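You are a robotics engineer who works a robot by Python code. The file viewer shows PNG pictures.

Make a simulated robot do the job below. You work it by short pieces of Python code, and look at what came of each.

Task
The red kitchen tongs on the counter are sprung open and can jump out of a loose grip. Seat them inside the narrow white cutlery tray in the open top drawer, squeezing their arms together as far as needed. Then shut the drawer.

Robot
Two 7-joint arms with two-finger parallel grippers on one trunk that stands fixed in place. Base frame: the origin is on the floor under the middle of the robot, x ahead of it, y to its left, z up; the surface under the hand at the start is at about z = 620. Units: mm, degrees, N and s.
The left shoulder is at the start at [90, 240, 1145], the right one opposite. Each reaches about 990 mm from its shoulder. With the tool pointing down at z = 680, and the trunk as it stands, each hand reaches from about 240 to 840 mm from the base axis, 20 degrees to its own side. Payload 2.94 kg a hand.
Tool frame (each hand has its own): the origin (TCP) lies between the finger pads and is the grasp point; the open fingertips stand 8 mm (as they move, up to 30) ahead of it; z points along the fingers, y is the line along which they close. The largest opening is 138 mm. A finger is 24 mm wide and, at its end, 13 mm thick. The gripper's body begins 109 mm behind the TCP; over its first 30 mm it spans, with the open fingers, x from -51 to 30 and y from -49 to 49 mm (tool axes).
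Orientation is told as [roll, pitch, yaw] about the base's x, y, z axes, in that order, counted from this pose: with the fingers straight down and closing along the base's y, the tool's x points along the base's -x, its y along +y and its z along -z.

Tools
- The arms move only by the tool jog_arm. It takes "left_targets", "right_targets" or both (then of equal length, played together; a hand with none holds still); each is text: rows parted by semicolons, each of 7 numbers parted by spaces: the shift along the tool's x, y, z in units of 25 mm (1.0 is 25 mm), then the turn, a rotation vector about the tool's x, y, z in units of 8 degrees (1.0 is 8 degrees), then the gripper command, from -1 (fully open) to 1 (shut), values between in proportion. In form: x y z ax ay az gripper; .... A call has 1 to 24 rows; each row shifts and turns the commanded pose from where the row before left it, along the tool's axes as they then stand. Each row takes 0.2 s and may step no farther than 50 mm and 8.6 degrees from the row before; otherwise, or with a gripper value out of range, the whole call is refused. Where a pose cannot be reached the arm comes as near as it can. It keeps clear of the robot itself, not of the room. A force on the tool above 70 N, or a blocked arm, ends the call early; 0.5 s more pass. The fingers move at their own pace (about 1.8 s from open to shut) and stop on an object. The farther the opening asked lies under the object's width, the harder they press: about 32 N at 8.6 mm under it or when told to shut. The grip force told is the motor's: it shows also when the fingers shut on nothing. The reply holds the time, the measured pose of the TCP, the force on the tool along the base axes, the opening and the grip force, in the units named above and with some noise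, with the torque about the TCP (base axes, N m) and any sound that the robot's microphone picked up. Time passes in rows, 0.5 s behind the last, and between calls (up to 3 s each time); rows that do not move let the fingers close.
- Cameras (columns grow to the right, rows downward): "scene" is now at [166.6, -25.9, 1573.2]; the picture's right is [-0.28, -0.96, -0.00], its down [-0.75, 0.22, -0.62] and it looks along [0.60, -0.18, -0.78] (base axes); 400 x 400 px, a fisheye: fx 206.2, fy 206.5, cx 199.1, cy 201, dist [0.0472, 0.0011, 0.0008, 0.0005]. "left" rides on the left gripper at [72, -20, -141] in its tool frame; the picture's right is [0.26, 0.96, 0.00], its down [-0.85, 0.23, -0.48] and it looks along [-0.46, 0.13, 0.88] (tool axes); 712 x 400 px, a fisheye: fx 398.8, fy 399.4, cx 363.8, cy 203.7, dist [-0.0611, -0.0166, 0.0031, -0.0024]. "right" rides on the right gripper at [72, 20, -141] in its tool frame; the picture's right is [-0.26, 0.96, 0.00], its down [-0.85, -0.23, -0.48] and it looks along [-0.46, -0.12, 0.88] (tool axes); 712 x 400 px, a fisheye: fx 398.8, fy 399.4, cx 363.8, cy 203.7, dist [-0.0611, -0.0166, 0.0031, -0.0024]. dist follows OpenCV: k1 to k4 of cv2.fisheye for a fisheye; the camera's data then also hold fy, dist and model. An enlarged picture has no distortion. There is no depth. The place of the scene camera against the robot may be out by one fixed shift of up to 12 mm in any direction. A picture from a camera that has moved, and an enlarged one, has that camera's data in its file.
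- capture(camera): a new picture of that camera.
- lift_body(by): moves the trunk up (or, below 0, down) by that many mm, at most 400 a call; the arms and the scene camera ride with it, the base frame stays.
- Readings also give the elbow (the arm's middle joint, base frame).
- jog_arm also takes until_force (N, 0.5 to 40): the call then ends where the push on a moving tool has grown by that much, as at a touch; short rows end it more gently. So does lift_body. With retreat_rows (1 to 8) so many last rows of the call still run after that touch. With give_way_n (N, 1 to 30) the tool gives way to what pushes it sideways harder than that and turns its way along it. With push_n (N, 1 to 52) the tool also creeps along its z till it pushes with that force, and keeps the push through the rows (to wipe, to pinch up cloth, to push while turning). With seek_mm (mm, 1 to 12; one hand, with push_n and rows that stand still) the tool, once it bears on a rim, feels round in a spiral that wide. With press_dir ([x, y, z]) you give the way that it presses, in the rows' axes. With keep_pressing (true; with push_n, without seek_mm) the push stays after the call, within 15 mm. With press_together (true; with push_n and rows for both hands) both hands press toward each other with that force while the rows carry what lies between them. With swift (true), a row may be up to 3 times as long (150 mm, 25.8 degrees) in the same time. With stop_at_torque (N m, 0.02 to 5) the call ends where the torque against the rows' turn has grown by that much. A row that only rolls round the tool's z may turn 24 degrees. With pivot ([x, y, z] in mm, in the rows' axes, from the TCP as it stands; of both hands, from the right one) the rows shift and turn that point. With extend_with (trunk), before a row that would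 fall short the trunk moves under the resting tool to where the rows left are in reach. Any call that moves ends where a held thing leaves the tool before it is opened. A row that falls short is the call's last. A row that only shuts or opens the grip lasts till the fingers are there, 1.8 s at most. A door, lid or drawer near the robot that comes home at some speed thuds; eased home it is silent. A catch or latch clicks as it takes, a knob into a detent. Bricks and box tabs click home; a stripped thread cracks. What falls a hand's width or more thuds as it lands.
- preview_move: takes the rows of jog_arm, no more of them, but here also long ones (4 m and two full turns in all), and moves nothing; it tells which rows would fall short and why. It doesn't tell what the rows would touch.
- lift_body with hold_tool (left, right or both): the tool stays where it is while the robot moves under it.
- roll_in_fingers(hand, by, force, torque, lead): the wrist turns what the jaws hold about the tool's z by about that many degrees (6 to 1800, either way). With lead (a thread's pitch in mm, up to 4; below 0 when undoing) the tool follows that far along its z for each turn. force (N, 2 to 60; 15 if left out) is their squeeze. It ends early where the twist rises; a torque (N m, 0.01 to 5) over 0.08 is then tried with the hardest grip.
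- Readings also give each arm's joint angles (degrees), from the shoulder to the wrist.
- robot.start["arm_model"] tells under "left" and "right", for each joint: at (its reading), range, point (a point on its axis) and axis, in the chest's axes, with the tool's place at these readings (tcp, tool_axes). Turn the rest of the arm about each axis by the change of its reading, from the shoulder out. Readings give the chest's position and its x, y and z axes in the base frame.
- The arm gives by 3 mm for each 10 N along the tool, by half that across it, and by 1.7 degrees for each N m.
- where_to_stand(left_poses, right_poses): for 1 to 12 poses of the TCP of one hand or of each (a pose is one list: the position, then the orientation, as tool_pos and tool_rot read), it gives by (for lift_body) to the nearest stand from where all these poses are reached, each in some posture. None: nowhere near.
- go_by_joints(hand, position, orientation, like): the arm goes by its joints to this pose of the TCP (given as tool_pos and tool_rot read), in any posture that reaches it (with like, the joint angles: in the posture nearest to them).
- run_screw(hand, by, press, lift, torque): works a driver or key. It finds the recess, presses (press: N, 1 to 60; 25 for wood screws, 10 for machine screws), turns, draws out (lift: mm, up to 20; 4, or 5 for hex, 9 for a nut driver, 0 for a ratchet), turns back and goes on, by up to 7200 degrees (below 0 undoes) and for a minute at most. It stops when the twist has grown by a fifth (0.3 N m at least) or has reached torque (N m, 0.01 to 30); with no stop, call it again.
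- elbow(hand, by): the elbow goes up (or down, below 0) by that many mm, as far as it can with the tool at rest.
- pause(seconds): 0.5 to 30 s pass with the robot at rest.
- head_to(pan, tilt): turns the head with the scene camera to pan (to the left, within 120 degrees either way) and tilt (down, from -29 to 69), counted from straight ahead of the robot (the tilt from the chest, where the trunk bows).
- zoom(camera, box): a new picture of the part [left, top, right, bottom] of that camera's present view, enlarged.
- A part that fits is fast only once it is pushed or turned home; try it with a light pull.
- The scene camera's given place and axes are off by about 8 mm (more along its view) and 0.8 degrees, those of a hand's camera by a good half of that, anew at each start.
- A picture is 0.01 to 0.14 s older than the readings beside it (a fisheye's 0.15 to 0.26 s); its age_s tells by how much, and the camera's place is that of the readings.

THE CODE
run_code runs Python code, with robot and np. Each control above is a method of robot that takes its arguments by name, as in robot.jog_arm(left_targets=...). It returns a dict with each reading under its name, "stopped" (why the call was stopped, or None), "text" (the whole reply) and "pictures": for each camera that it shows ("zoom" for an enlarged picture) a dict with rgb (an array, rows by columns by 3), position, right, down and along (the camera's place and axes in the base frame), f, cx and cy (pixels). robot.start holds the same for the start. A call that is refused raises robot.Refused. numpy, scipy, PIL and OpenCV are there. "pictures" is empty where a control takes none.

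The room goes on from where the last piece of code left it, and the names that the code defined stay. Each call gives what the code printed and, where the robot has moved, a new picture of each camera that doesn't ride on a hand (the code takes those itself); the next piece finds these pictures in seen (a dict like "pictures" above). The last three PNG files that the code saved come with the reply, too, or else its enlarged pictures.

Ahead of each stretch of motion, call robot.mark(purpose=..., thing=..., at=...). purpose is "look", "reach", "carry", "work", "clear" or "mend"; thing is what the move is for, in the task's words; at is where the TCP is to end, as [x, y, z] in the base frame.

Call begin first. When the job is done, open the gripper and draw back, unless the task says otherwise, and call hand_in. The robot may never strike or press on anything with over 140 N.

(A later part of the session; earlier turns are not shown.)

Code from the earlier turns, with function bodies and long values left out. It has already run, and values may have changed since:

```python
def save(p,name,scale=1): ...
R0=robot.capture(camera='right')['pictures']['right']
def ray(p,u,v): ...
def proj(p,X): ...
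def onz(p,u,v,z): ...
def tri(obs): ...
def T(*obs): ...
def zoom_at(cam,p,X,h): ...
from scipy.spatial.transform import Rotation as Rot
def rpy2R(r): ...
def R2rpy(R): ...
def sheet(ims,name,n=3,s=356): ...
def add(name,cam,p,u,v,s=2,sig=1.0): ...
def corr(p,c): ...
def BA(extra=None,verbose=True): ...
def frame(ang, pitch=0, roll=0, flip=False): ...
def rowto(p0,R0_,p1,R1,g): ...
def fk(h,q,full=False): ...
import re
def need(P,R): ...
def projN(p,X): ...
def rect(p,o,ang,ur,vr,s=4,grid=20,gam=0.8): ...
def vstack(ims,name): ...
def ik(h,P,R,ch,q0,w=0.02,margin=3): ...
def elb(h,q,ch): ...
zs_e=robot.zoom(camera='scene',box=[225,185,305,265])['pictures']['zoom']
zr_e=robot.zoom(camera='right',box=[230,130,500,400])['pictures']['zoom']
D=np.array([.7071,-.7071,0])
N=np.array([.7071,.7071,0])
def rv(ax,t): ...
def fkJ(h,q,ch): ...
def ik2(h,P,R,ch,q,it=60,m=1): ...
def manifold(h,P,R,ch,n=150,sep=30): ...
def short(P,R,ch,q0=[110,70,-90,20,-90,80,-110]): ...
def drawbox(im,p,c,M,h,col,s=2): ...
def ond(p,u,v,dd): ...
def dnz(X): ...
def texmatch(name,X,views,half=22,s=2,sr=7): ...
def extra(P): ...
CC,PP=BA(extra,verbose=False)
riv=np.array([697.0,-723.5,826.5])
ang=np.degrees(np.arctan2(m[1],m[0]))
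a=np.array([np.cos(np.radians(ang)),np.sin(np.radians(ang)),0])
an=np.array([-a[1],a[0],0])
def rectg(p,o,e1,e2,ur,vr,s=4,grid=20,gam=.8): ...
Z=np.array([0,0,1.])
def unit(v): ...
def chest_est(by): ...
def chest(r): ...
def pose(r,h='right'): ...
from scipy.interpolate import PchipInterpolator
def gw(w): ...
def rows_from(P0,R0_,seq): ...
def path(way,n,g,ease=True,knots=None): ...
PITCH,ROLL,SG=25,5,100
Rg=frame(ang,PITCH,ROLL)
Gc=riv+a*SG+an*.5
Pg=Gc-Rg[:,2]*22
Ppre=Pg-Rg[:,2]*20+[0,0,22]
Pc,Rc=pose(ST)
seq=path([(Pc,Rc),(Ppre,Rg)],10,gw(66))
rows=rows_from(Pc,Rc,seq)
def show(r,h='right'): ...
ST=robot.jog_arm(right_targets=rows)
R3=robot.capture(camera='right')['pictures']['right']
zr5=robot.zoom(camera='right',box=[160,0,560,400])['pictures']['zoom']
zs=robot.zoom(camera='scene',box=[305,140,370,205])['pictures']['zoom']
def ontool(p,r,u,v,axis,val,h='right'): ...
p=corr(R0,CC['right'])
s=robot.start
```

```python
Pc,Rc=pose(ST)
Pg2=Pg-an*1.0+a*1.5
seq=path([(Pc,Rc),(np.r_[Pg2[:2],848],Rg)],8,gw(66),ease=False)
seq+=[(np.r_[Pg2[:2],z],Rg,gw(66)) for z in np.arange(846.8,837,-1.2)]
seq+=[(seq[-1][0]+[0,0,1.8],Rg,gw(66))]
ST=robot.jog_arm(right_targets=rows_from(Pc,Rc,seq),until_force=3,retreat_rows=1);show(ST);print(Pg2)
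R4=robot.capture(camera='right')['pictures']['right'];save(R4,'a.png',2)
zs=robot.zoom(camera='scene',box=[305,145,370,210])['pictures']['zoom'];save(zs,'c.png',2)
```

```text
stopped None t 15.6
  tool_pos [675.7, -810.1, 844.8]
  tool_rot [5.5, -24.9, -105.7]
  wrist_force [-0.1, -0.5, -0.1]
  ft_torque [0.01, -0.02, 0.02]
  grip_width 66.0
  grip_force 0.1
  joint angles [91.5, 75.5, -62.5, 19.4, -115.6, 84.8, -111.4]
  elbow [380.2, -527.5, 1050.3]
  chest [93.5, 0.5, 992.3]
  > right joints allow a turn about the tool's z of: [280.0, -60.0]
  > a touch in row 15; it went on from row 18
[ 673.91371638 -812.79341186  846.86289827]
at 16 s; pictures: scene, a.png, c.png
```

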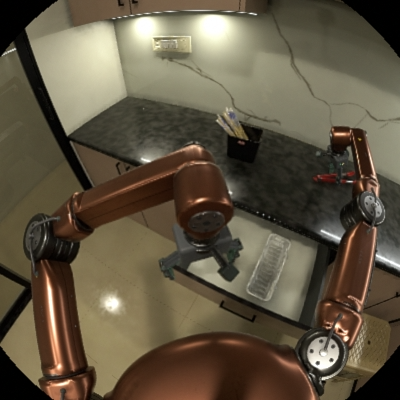

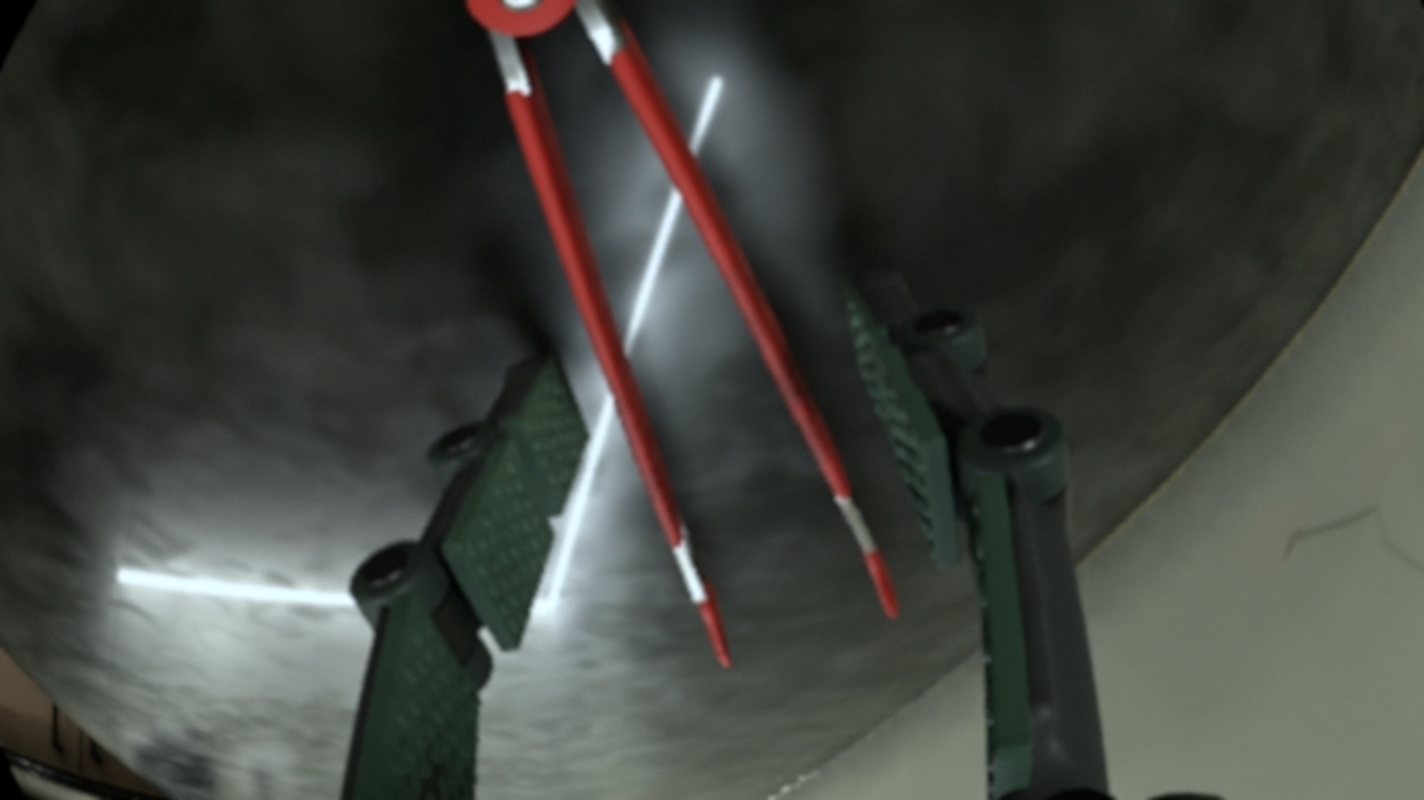

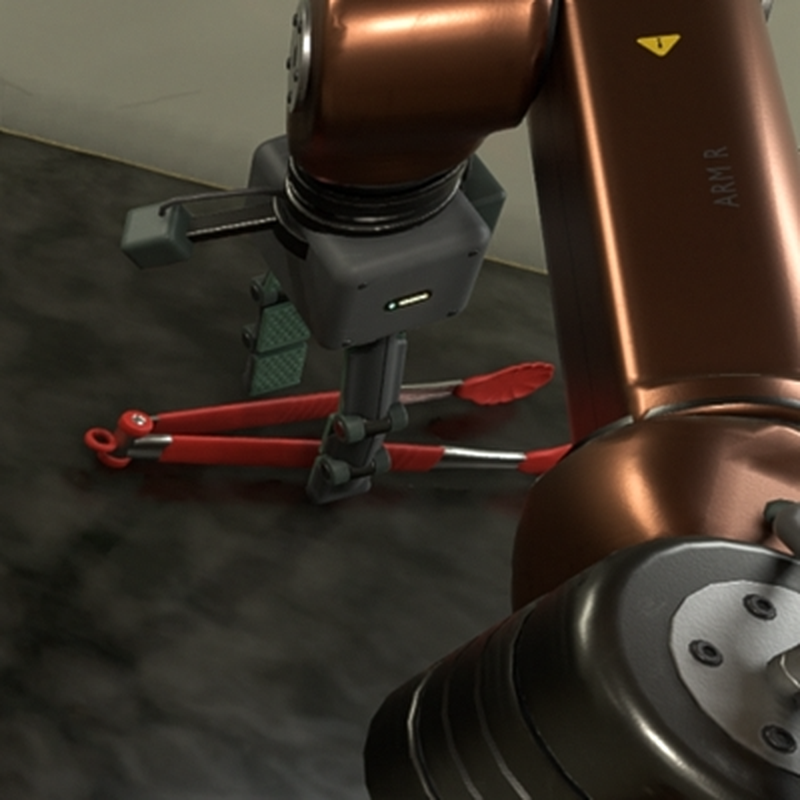

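```python
robot.mark(purpose='work',thing='red kitchen tongs',at=ST['right_tool_pos'])
ST=robot.jog_arm(right_targets='0 0 0 0 0 0 1');show(ST);SGR=ST
R5=robot.capture(camera='right')['pictures']['right'];save(R5,'a.png',2)
zs=robot.zoom(camera='scene',box=[305,145,370,210])['pictures']['zoom'];save(zs,'c.png',2)
```

```text
stopped None t 17.1
  tool_pos [675.4, -810.6, 844.3]
  tool_rot [5.3, -24.7, -105.5]
  wrist_force [0.0, 0.5, -0.2]
  ft_torque [0.03, 0.04, -0.01]
  grip_width 12.8
  grip_force 31.6
  joint angles [91.8, 75.2, -62.6, 18.5, -115.7, 84.8, -111.8]
  elbow [381.1, -524.9, 1052.2]
  chest [93.6, 0.4, 992.3]
  > left_mean force: [-0.12, -0.08, 0.04]
  > right_mean force: [-0.27, 0.11, 0.23]
  > right joints allow a turn about the tool's z of: [280.0, -60.0]
at 17 s; pictures: scene, a.png, c.png
```

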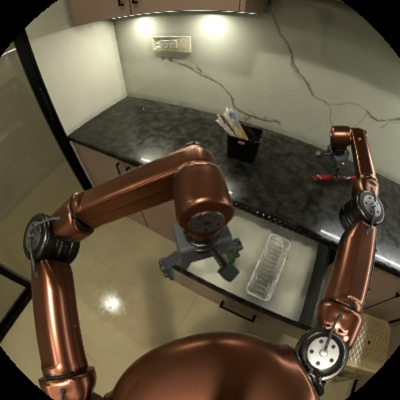

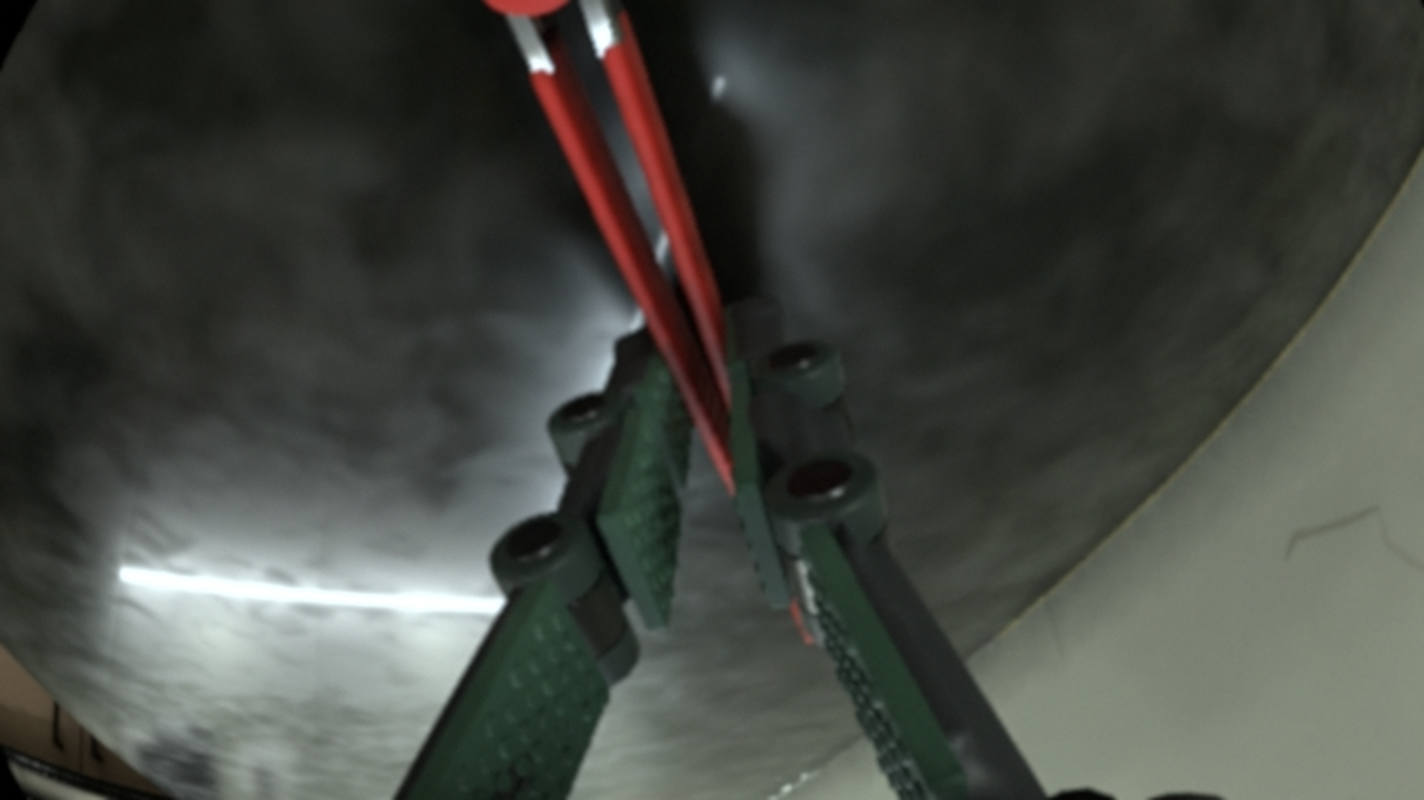

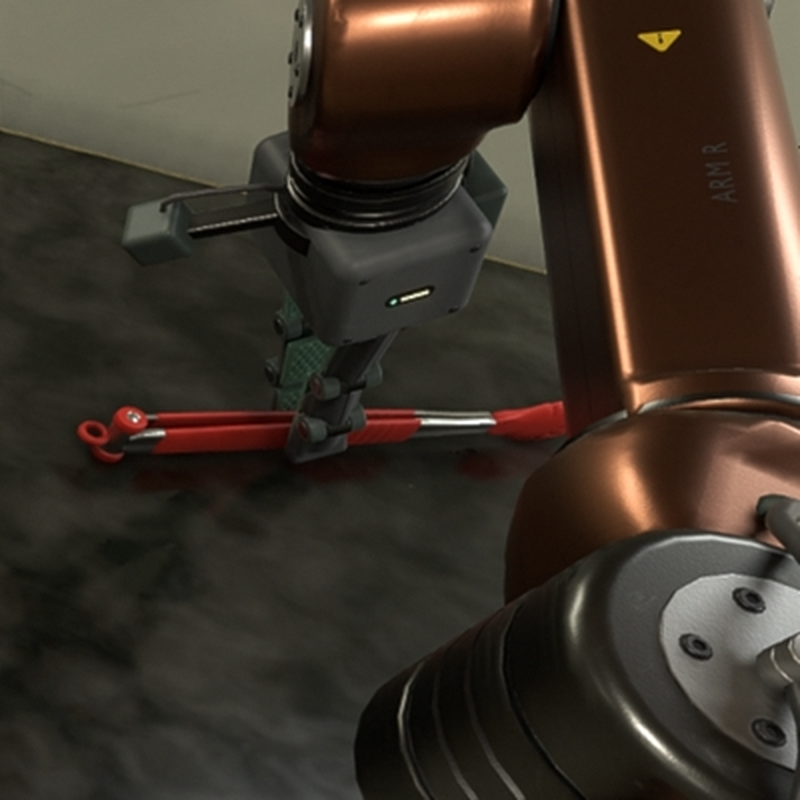

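```python
tc=np.mean([PP[k] for k in ('slotNR','slotNL','slotFR','slotFL')],0);dv=PP['slotFL']+PP['slotFR']-PP['slotNL']-PP['slotNR'];tang=np.degrees(np.arctan2(dv[1],dv[0]))
at=np.array([np.cos(np.radians(tang)),np.sin(np.radians(tang)),0]);nt=np.array([-at[1],at[0],0]);tc0=tc*[1,1,0];print(tc,tang)
zr6=robot.zoom(camera='right',box=[160,0,560,400])['pictures']['zoom']
vstack([rect(corr(zr6,CC['right']),riv+[0,0,8],ang,(-20,200),(-40,40),s=6,grid=10),rect(corr(R4,CC['right']),riv+[0,0,8],ang,(-20,200),(-40,40),s=6,grid=10)],'b.png')
Pc,Rc=pose(ST)
tipT=Rc.T@(riv+a*259-[0,0,1]-Pc);rivT=Rc.T@(riv-a*3-Pc);print(tipT,rivT)
def tippose(u,z,tilt,v=0):
    R=frame(tang,PITCH-tilt,0);return tc0+at*u+nt*v+Z*z-R@tipT,R
for by in (-130,-60,0):
  q=[60,75,-85,125,-138,77,-56]
  for u,z,tilt in ((90,850,5),(95,740,18),(130,652,12),(141,644,0)):
    P,R=tippose(u,z,tilt);q,e,pts=ik2('right',P,R,chest_est(by),q);print(by,u,z,tilt,P.round(),q.round(),round(e,1),dnz(pts[3]),dnz(P+R@[99,20,-156]))
way=[(Pc,Rc),(Pc+[-15,20,45],Rc),tippose(90,850,5),tippose(95,740,18),tippose(130,652,12),tippose(141,644,0)]
print(robot.preview_move(right_targets=rows_from(Pc,Rc,[(P,R,1) for P,R in way[1:]]))['text'])
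```

```text
[ 447.83039025 -376.84713362  627.9028225 ] -46.822567449245625
[-145.74497427    0.2185592    88.12541405] [ 91.65850671  -0.49190782 -22.70816595]
-130 90 850 5 [ 395. -321.  883.] [ 73.  96. -27. 142. -80. 108. -67.] 0.0 [ 598.2 -238.1 1076.9] [360.4  77.1 995.7]
-130 95 740 18 [ 406. -333.  810.] [ 53. 106. -28. 135. -80.  86. -81.] 0.1 [ 564.5 -285.5 1094.4] [406.2  75.6 952.5]
-130 130 652 12 [ 426. -354.  705.] [  45.   97.  -36.  136. -103.   82.  -76.] 0.0 [ 587.  -272.2 1034.9] [420.5  75.2 834.8]
-130 141 644 0 [ 428. -356.  662.] [  45.   87.  -42.  142. -125.   93.  -65.] 0.0 [ 603.4 -246.8  972.7] [399.9  75.8 761.8]
-60 90 850 5 [ 395. -321.  883.] [ 83.  96. -59. 143. -92.  94. -65.] 0.0 [ 580.1 -249.7 1162. ] [360.4  77.1 995.7]
-60 95 740 18 [ 406. -333.  810.] [ 72.  99. -65. 134. -92.  78. -79.] 0.0 [ 570.5 -275.  1147.6] [406.2  75.6 952.5]
-60 130 652 12 [ 426. -354.  705.] [  64.   91.  -71.  130. -113.   73.  -72.] 0.0 [ 591.8 -249.5 1096.5] [420.5  75.2 834.8]
-60 141 644 0 [ 428. -356.  662.] [  61.   82.  -75.  134. -133.   82.  -58.] 0.0 [ 605.8 -215.8 1047.8] [399.9  75.8 761.8]
0 90 850 5 [ 395. -321.  883.] [  81.   90.  -72.  140. -103.   88.  -63.] 0.0 [ 578.8 -242.  1205.9] [360.4  77.1 995.7]
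0 95 740 18 [ 406. -333.  810.] [  71.   92.  -76.  129. -100.   73.  -77.] 0.0 [ 574.  -262.5 1184.8] [406.2  75.6 952.5]
0 130 652 12 [ 426. -354.  705.] [  63.   83.  -82.  123. -118.   68.  -70.] 0.0 [ 590.2 -232.6 1129.6] [420.5  75.2 834.8]
0 141 644 0 [ 428. -356.  662.] [  60.   74.  -85.  125. -138.   77.  -56.] 0.0 [ 597.2 -198.8 1082.7] [399.9  75.8 761.8]
every row is in reach
at 17 s; pictures: scene, b.png
```

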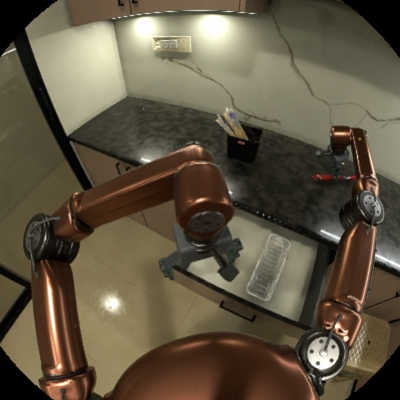

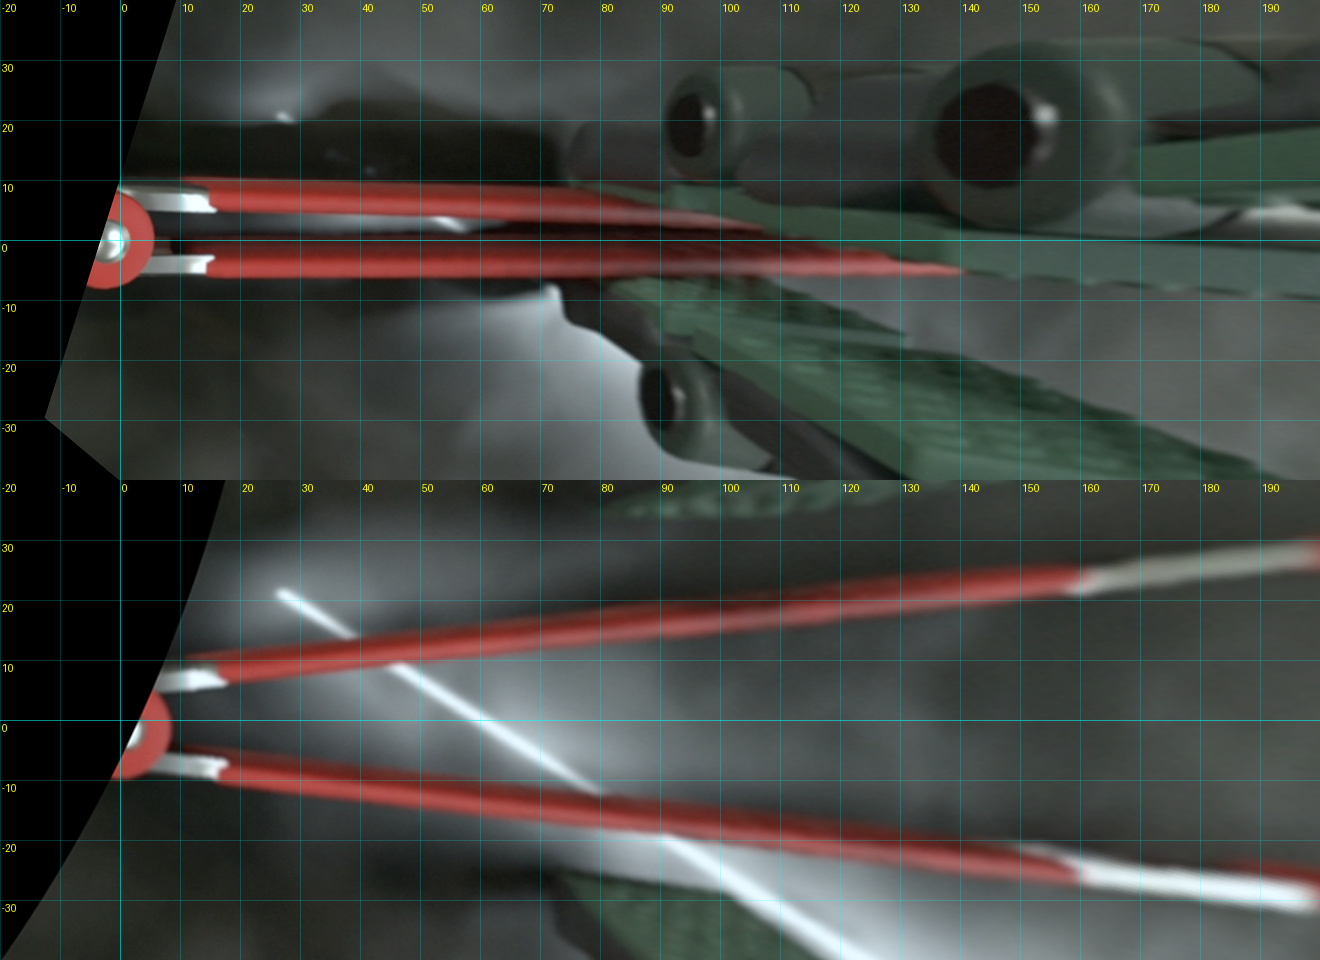

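```python
Pc,Rc=pose(ST)
W2=tippose(85,850,17)
seq=path([(Pc,Rc),(Pc+[-14,18,40],Rc),W2],22,1,knots=[0,.15,1])
print([(int((P+R@tipT)@D),int((P+R@tipT)[2])) for P,R,g in seq])
rows=rows_from(Pc,Rc,seq);t=robot.preview_move(right_targets=rows)['text'];print(t)
if 'every row' in t:
    robot.mark(purpose='carry',thing='red kitchen tongs',at=tippose(141,644,0)[0].round().tolist())
    ST=robot.jog_arm(right_targets=rows);show(ST);print(W2[0],R2rpy(W2[1]))
    R6=robot.capture(camera='right')['pictures']['right'];save(R6,'a.png',2)
    L6=robot.capture(camera='left')['pictures']['left'];save(L6,'b.png',2)
```

```text
[(1139, 831), (1136, 840), (1131, 851), (1124, 861), (1115, 866), (1104, 870), (1090, 873), (1074, 876), (1055, 878), (1034, 879), (1010, 879), (983, 879), (953, 877), (921, 875), (887, 872), (852, 869), (815, 865), (780, 861), (745, 858), (714, 854), (688, 852), (668, 850)]
every row is in reach
stopped None t 22.1
  tool_pos [395.5, -327.3, 913.9]
  tool_rot [-0.2, -8.1, -46.9]
  wrist_force [-0.1, -0.2, -1.3]
  ft_torque [0.08, 0.04, 0.0]
  grip_width 12.8
  grip_force 32.2
  joint angles [87.3, 107.5, -45.5, 132.8, -68.0, 98.2, -81.4]
  elbow [194.5, -592.4, 1121.8]
  chest [93.5, 0.5, 992.3]
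  > right joints allow a turn about the tool's z of: [250.0, -90.0]
[ 398.68396341 -324.78958794  916.98400356] [ -0.          -8.         -46.82256745]
at 22 s; pictures: scene, a.png, b.png
```

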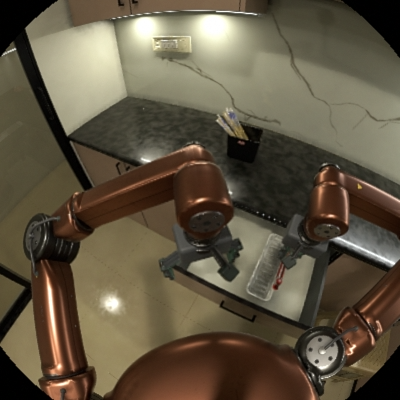

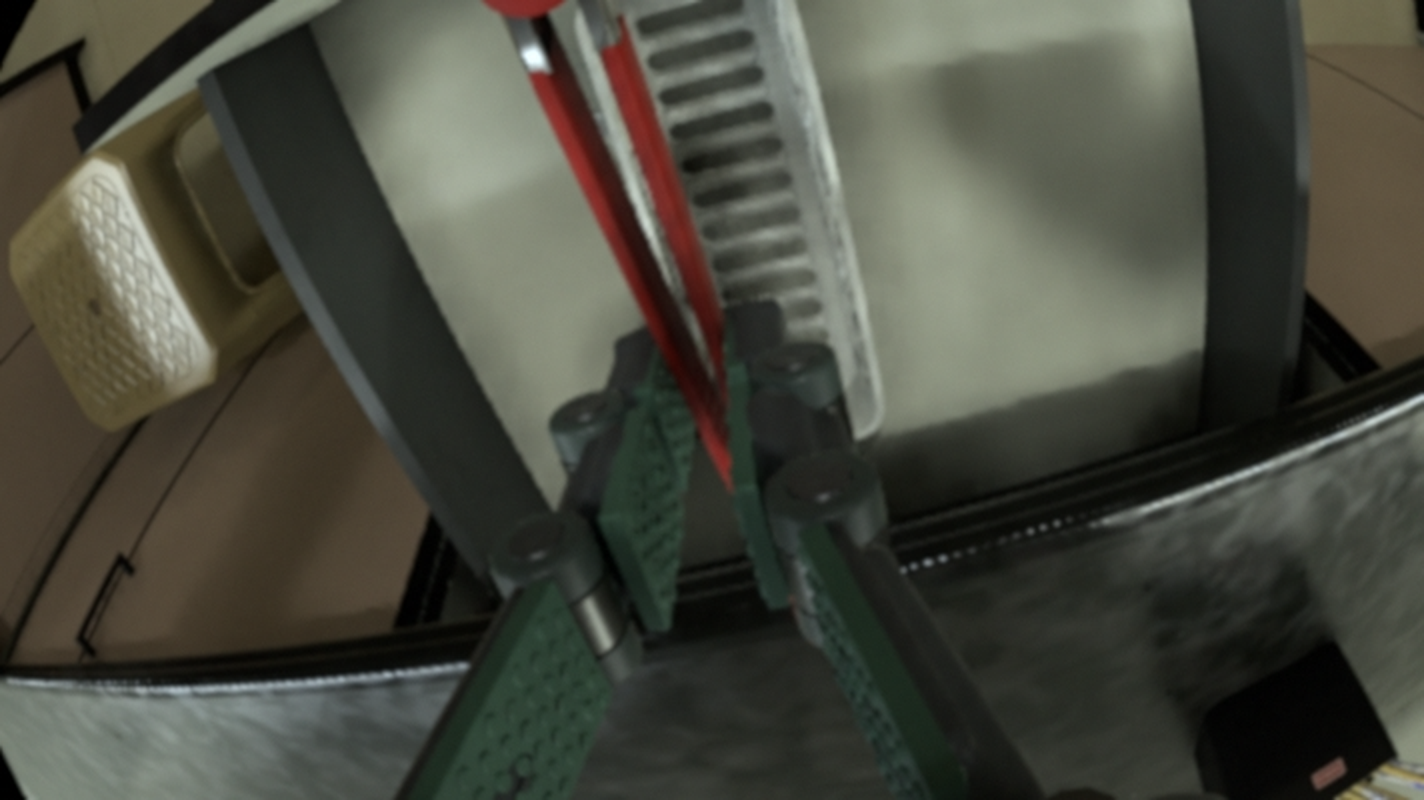

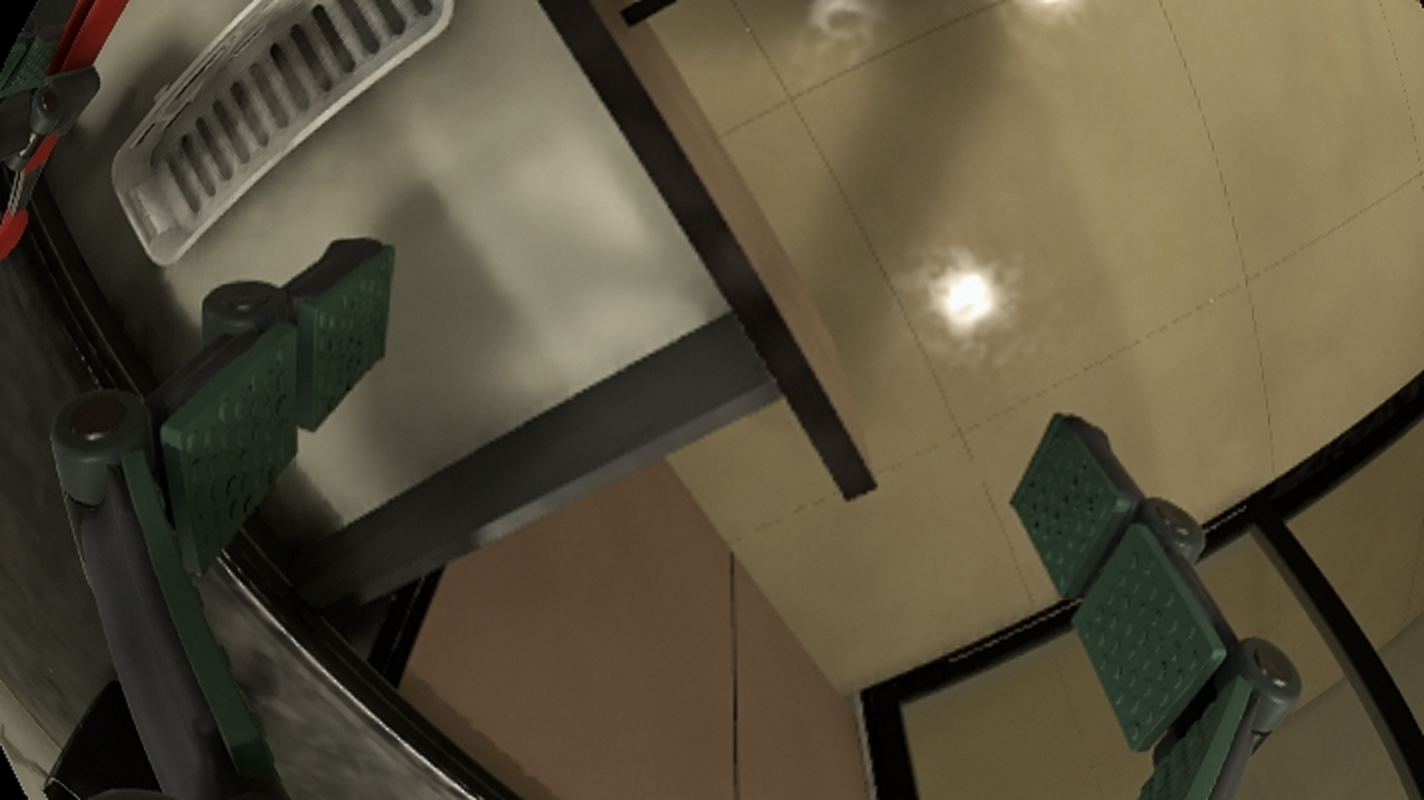

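```python
def Zm(cam,box):return corr(robot.zoom(camera=cam,box=[int(round(b)) for b in box])['pictures']['zoom'],CC[cam])
def Cp(cam):return corr(robot.capture(camera=cam)['pictures'][cam],CC[cam])
def Zpts(cam,pts,pad=8):
    p=Cp(cam);uv=np.array([proj(p,X) for X in pts]);H,W=p['rgb'].shape[:2]
    lo=np.clip(uv.min(0)-pad,0,[W-12,H-12]);hi=np.clip(uv.max(0)+pad,lo+10,[W,H])
    return Zm(cam,[*lo,*hi])
Pc,Rc=pose(ST);rv_=Pc+Rc@rivT;tp=Pc+Rc@tipT;e1=unit(tp-rv_);e2=np.cross(e1,Rc[:,1]);e2*=np.sign(e2[2])
zl=Zm('left',[0,0,150,150]);zs=Zpts('scene',[rv_-e1*30,tp,tc+at*150,tc-at*150]);zr=Zm('right',[240,0,500,260])
vstack([rectg(zl,rv_,e1,e2,(-50,300),(-40,40),grid=10),rectg(zs,rv_,e1,e2,(-50,300),(-40,40),grid=10),rectg(zs,rv_,e1,Rc[:,1],(-50,300),(-40,40),grid=10)],'a.png')
zl3=Zm('left',[50,0,240,190])
vstack([rect(p,tc,tang,(-175,175),(-55,55)) for p in (zr,zl3,zs)],'b.png')
save(zs,'c.png',2)
```

```text
at 22 s; pictures: a.png, b.png, c.png
```

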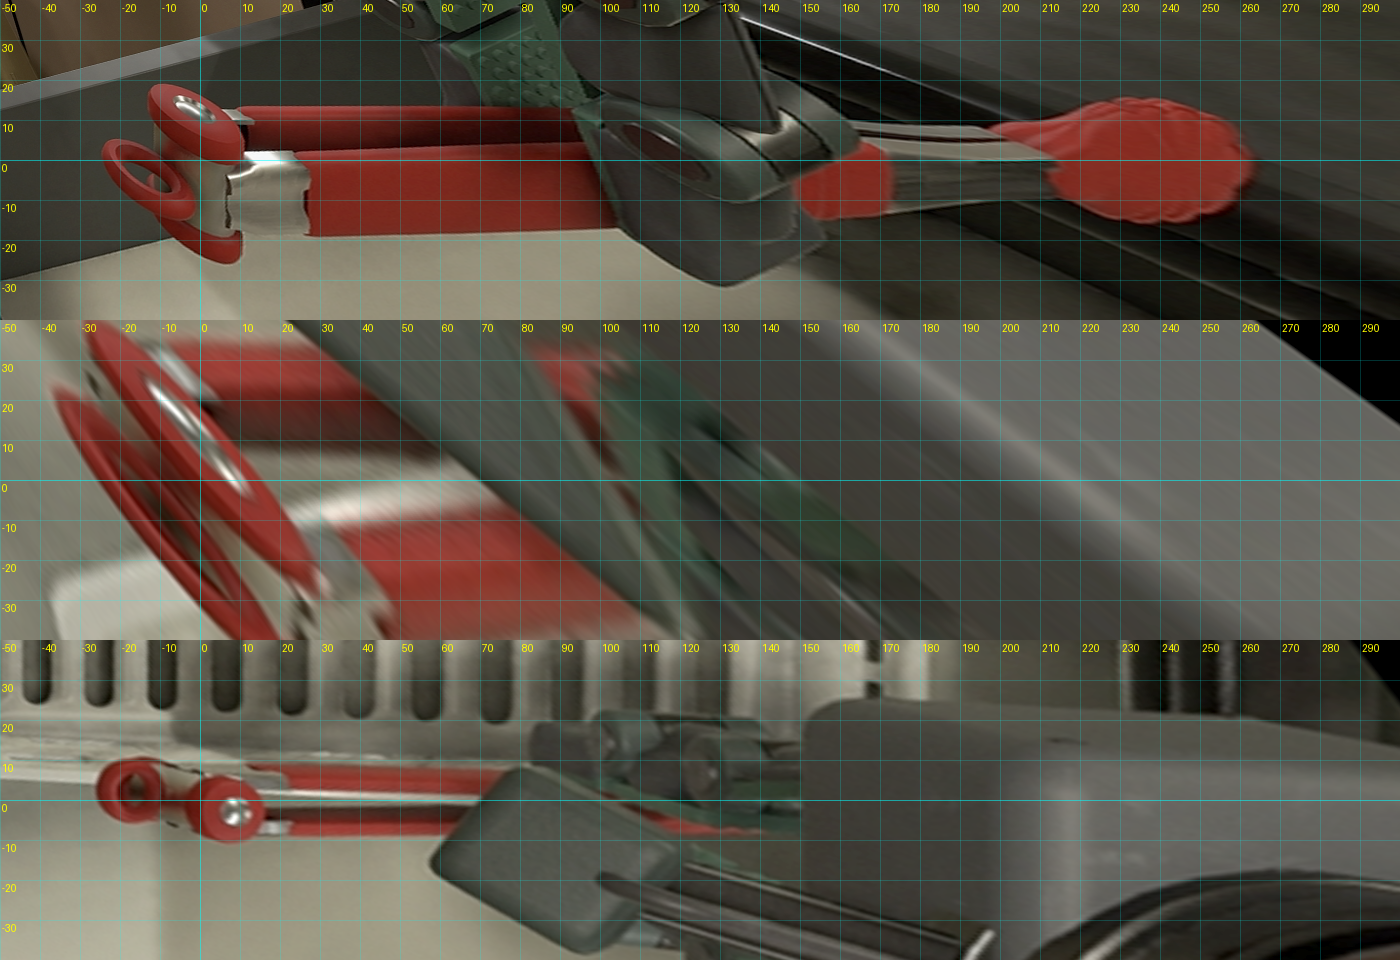

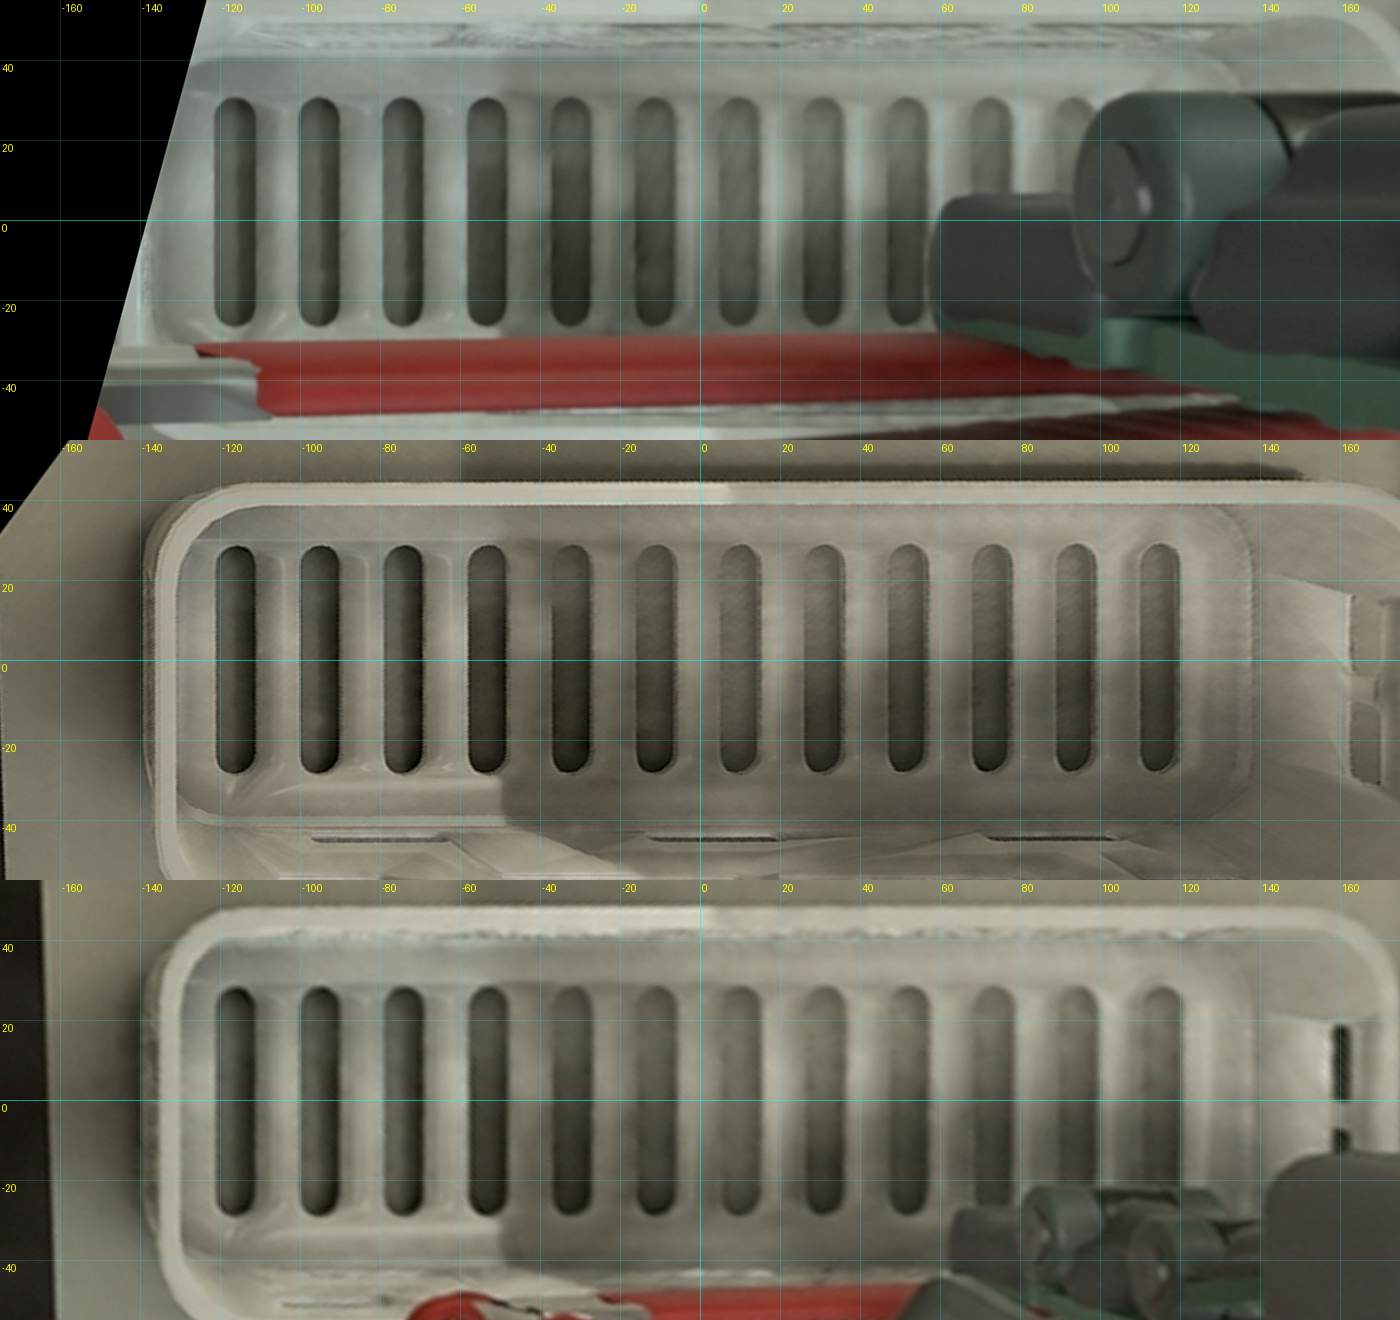

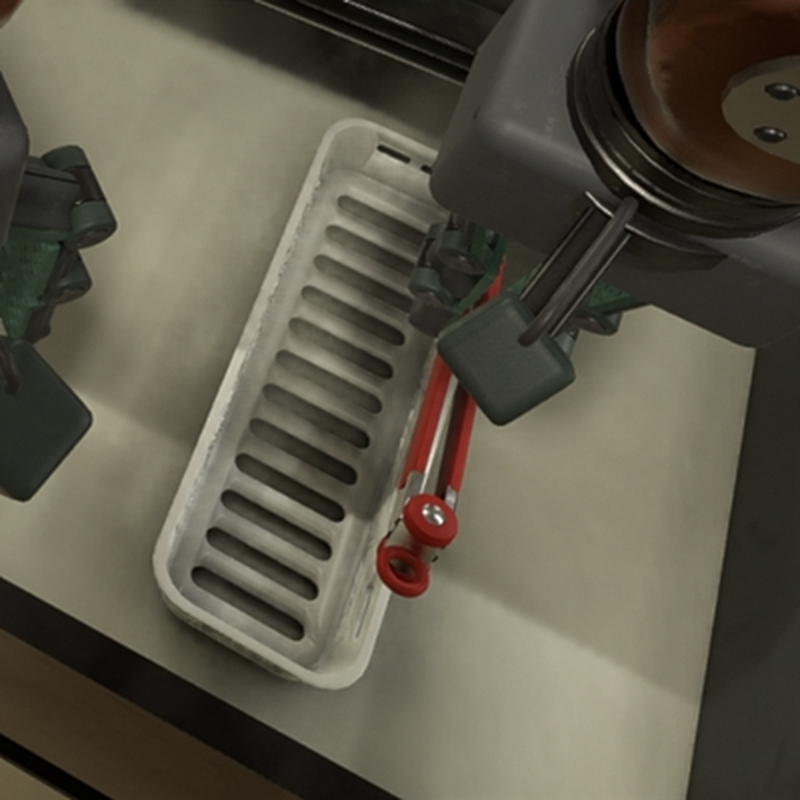

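```python
y_=Rc[:,1]
for nm,l,s in (('ring',(-13,-5),(-17.5,2.5)),('rivtop',(-2,13),(8.5,-3))):
    X,e=tri([(zl,*proj(zl,rv_+e1*l[0]+e2*l[1])),(zs,*proj(zs,rv_+e1*s[0]+y_*s[1]))]);d=X-rv_;print(nm,np.array([d@e1,d@y_,d@e2]).round(1),e)
pR=corr(R5,CC['right']);Pg_,Rg_=pose(SGR)
for nm,l,uv in (('headtop',(236,15),(812,645)),):
    o,d=ray(pR,uv[0]/2,uv[1]/2);o=Pc+Rc@Rg_.T@(o-Pg_);d=Rc@Rg_.T@d
    X,e=tri([(zl,*proj(zl,rv_+e1*l[0]+e2*l[1])),(zr,*proj(zr,o+d*300))]);d=X-rv_;print(nm,np.array([d@e1,d@y_,d@e2]).round(1),e)
print('tip',dnz(tp))
o=700*D+50*N+Z*810.4
vstack([rect(corr(p,CC[c]),o,45,(-200,200),(-30,50),s=3,gam=.45,grid=10) for c,p in (('scene',zs_e),('right',zr_e),('right',R6))],'a.png')
W3=tippose(86,755,17);W4=tippose(131,651,10)
seq=path([(Pc,Rc),W3,W4],16,1)
for P,R,g in seq:print(dnz(P+R@tipT),dnz(P+R@[99,20,-156]),dnz(P+R@rivT))
rows=rows_from(Pc,Rc,seq);print(robot.preview_move(right_targets=rows_from(Pc,Rc,seq+path([W4,tippose(141,644,0)],4,1)))['text'])
```

```text
ring [-15.    1.7  -3. ] [0.1, 0.1]
rivtop [-2.5  0.3 13.2] [0.2, 0.2]
headtop [238.    0.6  16.9] [2.4, 2.4]
tip [667.7  42.9 847.2]
[667.4  43.3 839.7] [ 391.7   72.9 1046.9] [416.9  51.2 916. ]
[667.2  43.8 828.8] [ 391.5   73.3 1036.2] [416.7  51.6 905.3]
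[667.1  44.4 815.3] [ 391.5   73.7 1022.8] [416.7  52.1 891.9]
[667.3  45.2 799.7] [ 391.8   74.2 1007.3] [416.9  52.7 876.3]
[667.9  46.1 782.7] [392.3  74.8 990.3] [417.4  53.4 859.4]
[668.6  47.  765. ] [393.   75.5 972.7] [418.2  54.2 841.7]
[669.7  47.8 747.2] [394.   76.4 954.8] [419.2  55.1 823.8]
[672.2  48.4 730.2] [395.4  77.  936.3] [421.3  55.6 805.5]
[676.3  48.6 714.4] [397.4  77.2 917.6] [424.7  55.9 787.1]
[681.6  48.5 700.1] [399.9  77.2 899.3] [429.   55.8 769.1]
[687.8  48.2 687.4] [402.7  77.  881.8] [434.   55.5 752.2]
[694.2  47.7 676.5] [405.7  76.7 865.6] [439.3  55.1 736.6]
[700.5  47.2 667.4] [408.6  76.3 851.3] [444.6  54.6 722.9]
[706.2  46.7 660.1] [411.3  75.9 839.3] [449.4  54.2 711.5]
[710.8  46.3 654.6] [413.6  75.6 829.9] [453.4  53.8 702.6]
[714.1  46.  651. ] [415.3  75.3 823.5] [456.2  53.5 696.6]
every row is in reach
at 22 s; pictures: scene, a.png
```

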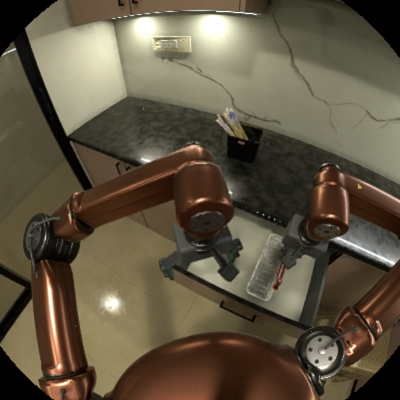

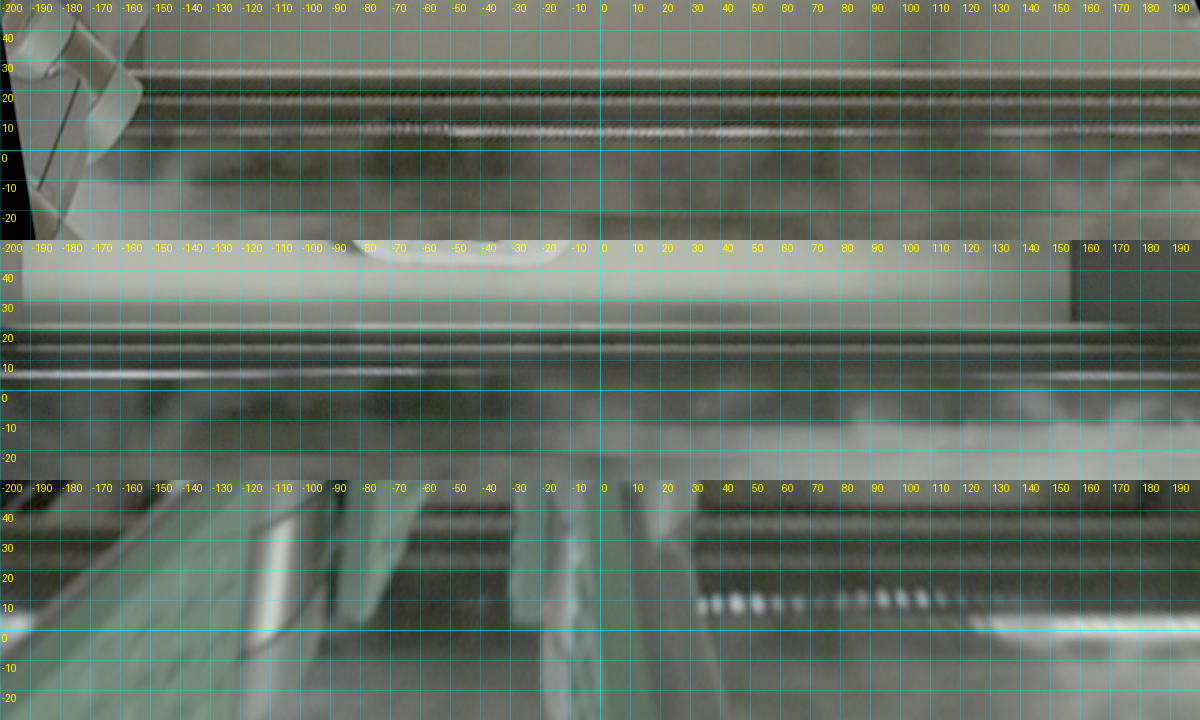

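```python
rivT=rivT+Rc.T@(-1*e1+1*y_-2*e2);tipT=tipT+Rc.T@(-.5*e1)
ST=robot.jog_arm(right_targets=rows);show(ST);print(W4[0],R2rpy(W4[1]))
def uvz(X):d=X-tc0;return np.array([d@at,d@nt,d[2]]).round(1)
def look(tag=''):
    Pc,Rc=pose(ST);print('tip',uvz(Pc+Rc@tipT),'rivet',uvz(Pc+Rc@rivT),'cam corner',dnz(Pc+Rc@[99,20,-156]))
    zl=Zm('left',[50,0,240,140]);zs=Zpts('scene',[tc+at*160+Z*40,tc-at*160+Z*40]);zr=Zm('right',[180,0,540,360])
    vstack([rectg(zl,tc,at,Z,(-175,175),(-20,100),grid=10)]+[rect(p,tc+Z*38.5,tang,(-175,175),(-60,60),grid=10) for p in (zs,zr)],'a.png')
    save(zl,'b.png',2);save(zs,'c.png',2)
    return zl,zs,zr
V1=look()
```

```text
stopped None t 25.7
  tool_pos [428.0, -354.2, 699.4]
  tool_rot [0.2, -15.5, -46.7]
  wrist_force [0.6, -0.2, -1.0]
  ft_torque [0.01, -0.02, 0.02]
  grip_width 12.8
  grip_force 31.6
  joint angles [70.6, 99.2, -65.6, 138.6, -106.5, 77.4, -70.8]
  elbow [237.5, -600.7, 1068.0]
  chest [93.3, 0.5, 992.5]
  > right joints allow a turn about the tool's z of: [240.0, -100.0]
[ 425.37277689 -353.2327298   698.40103832] [ -0.         -15.         -46.82256745]
tip [133.4   1.9 653.5] rivet [-125.8    1.3  695. ] cam corner [416.6  75.7 823.3]
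at 26 s; pictures: scene, a.png, b.png, c.png
```

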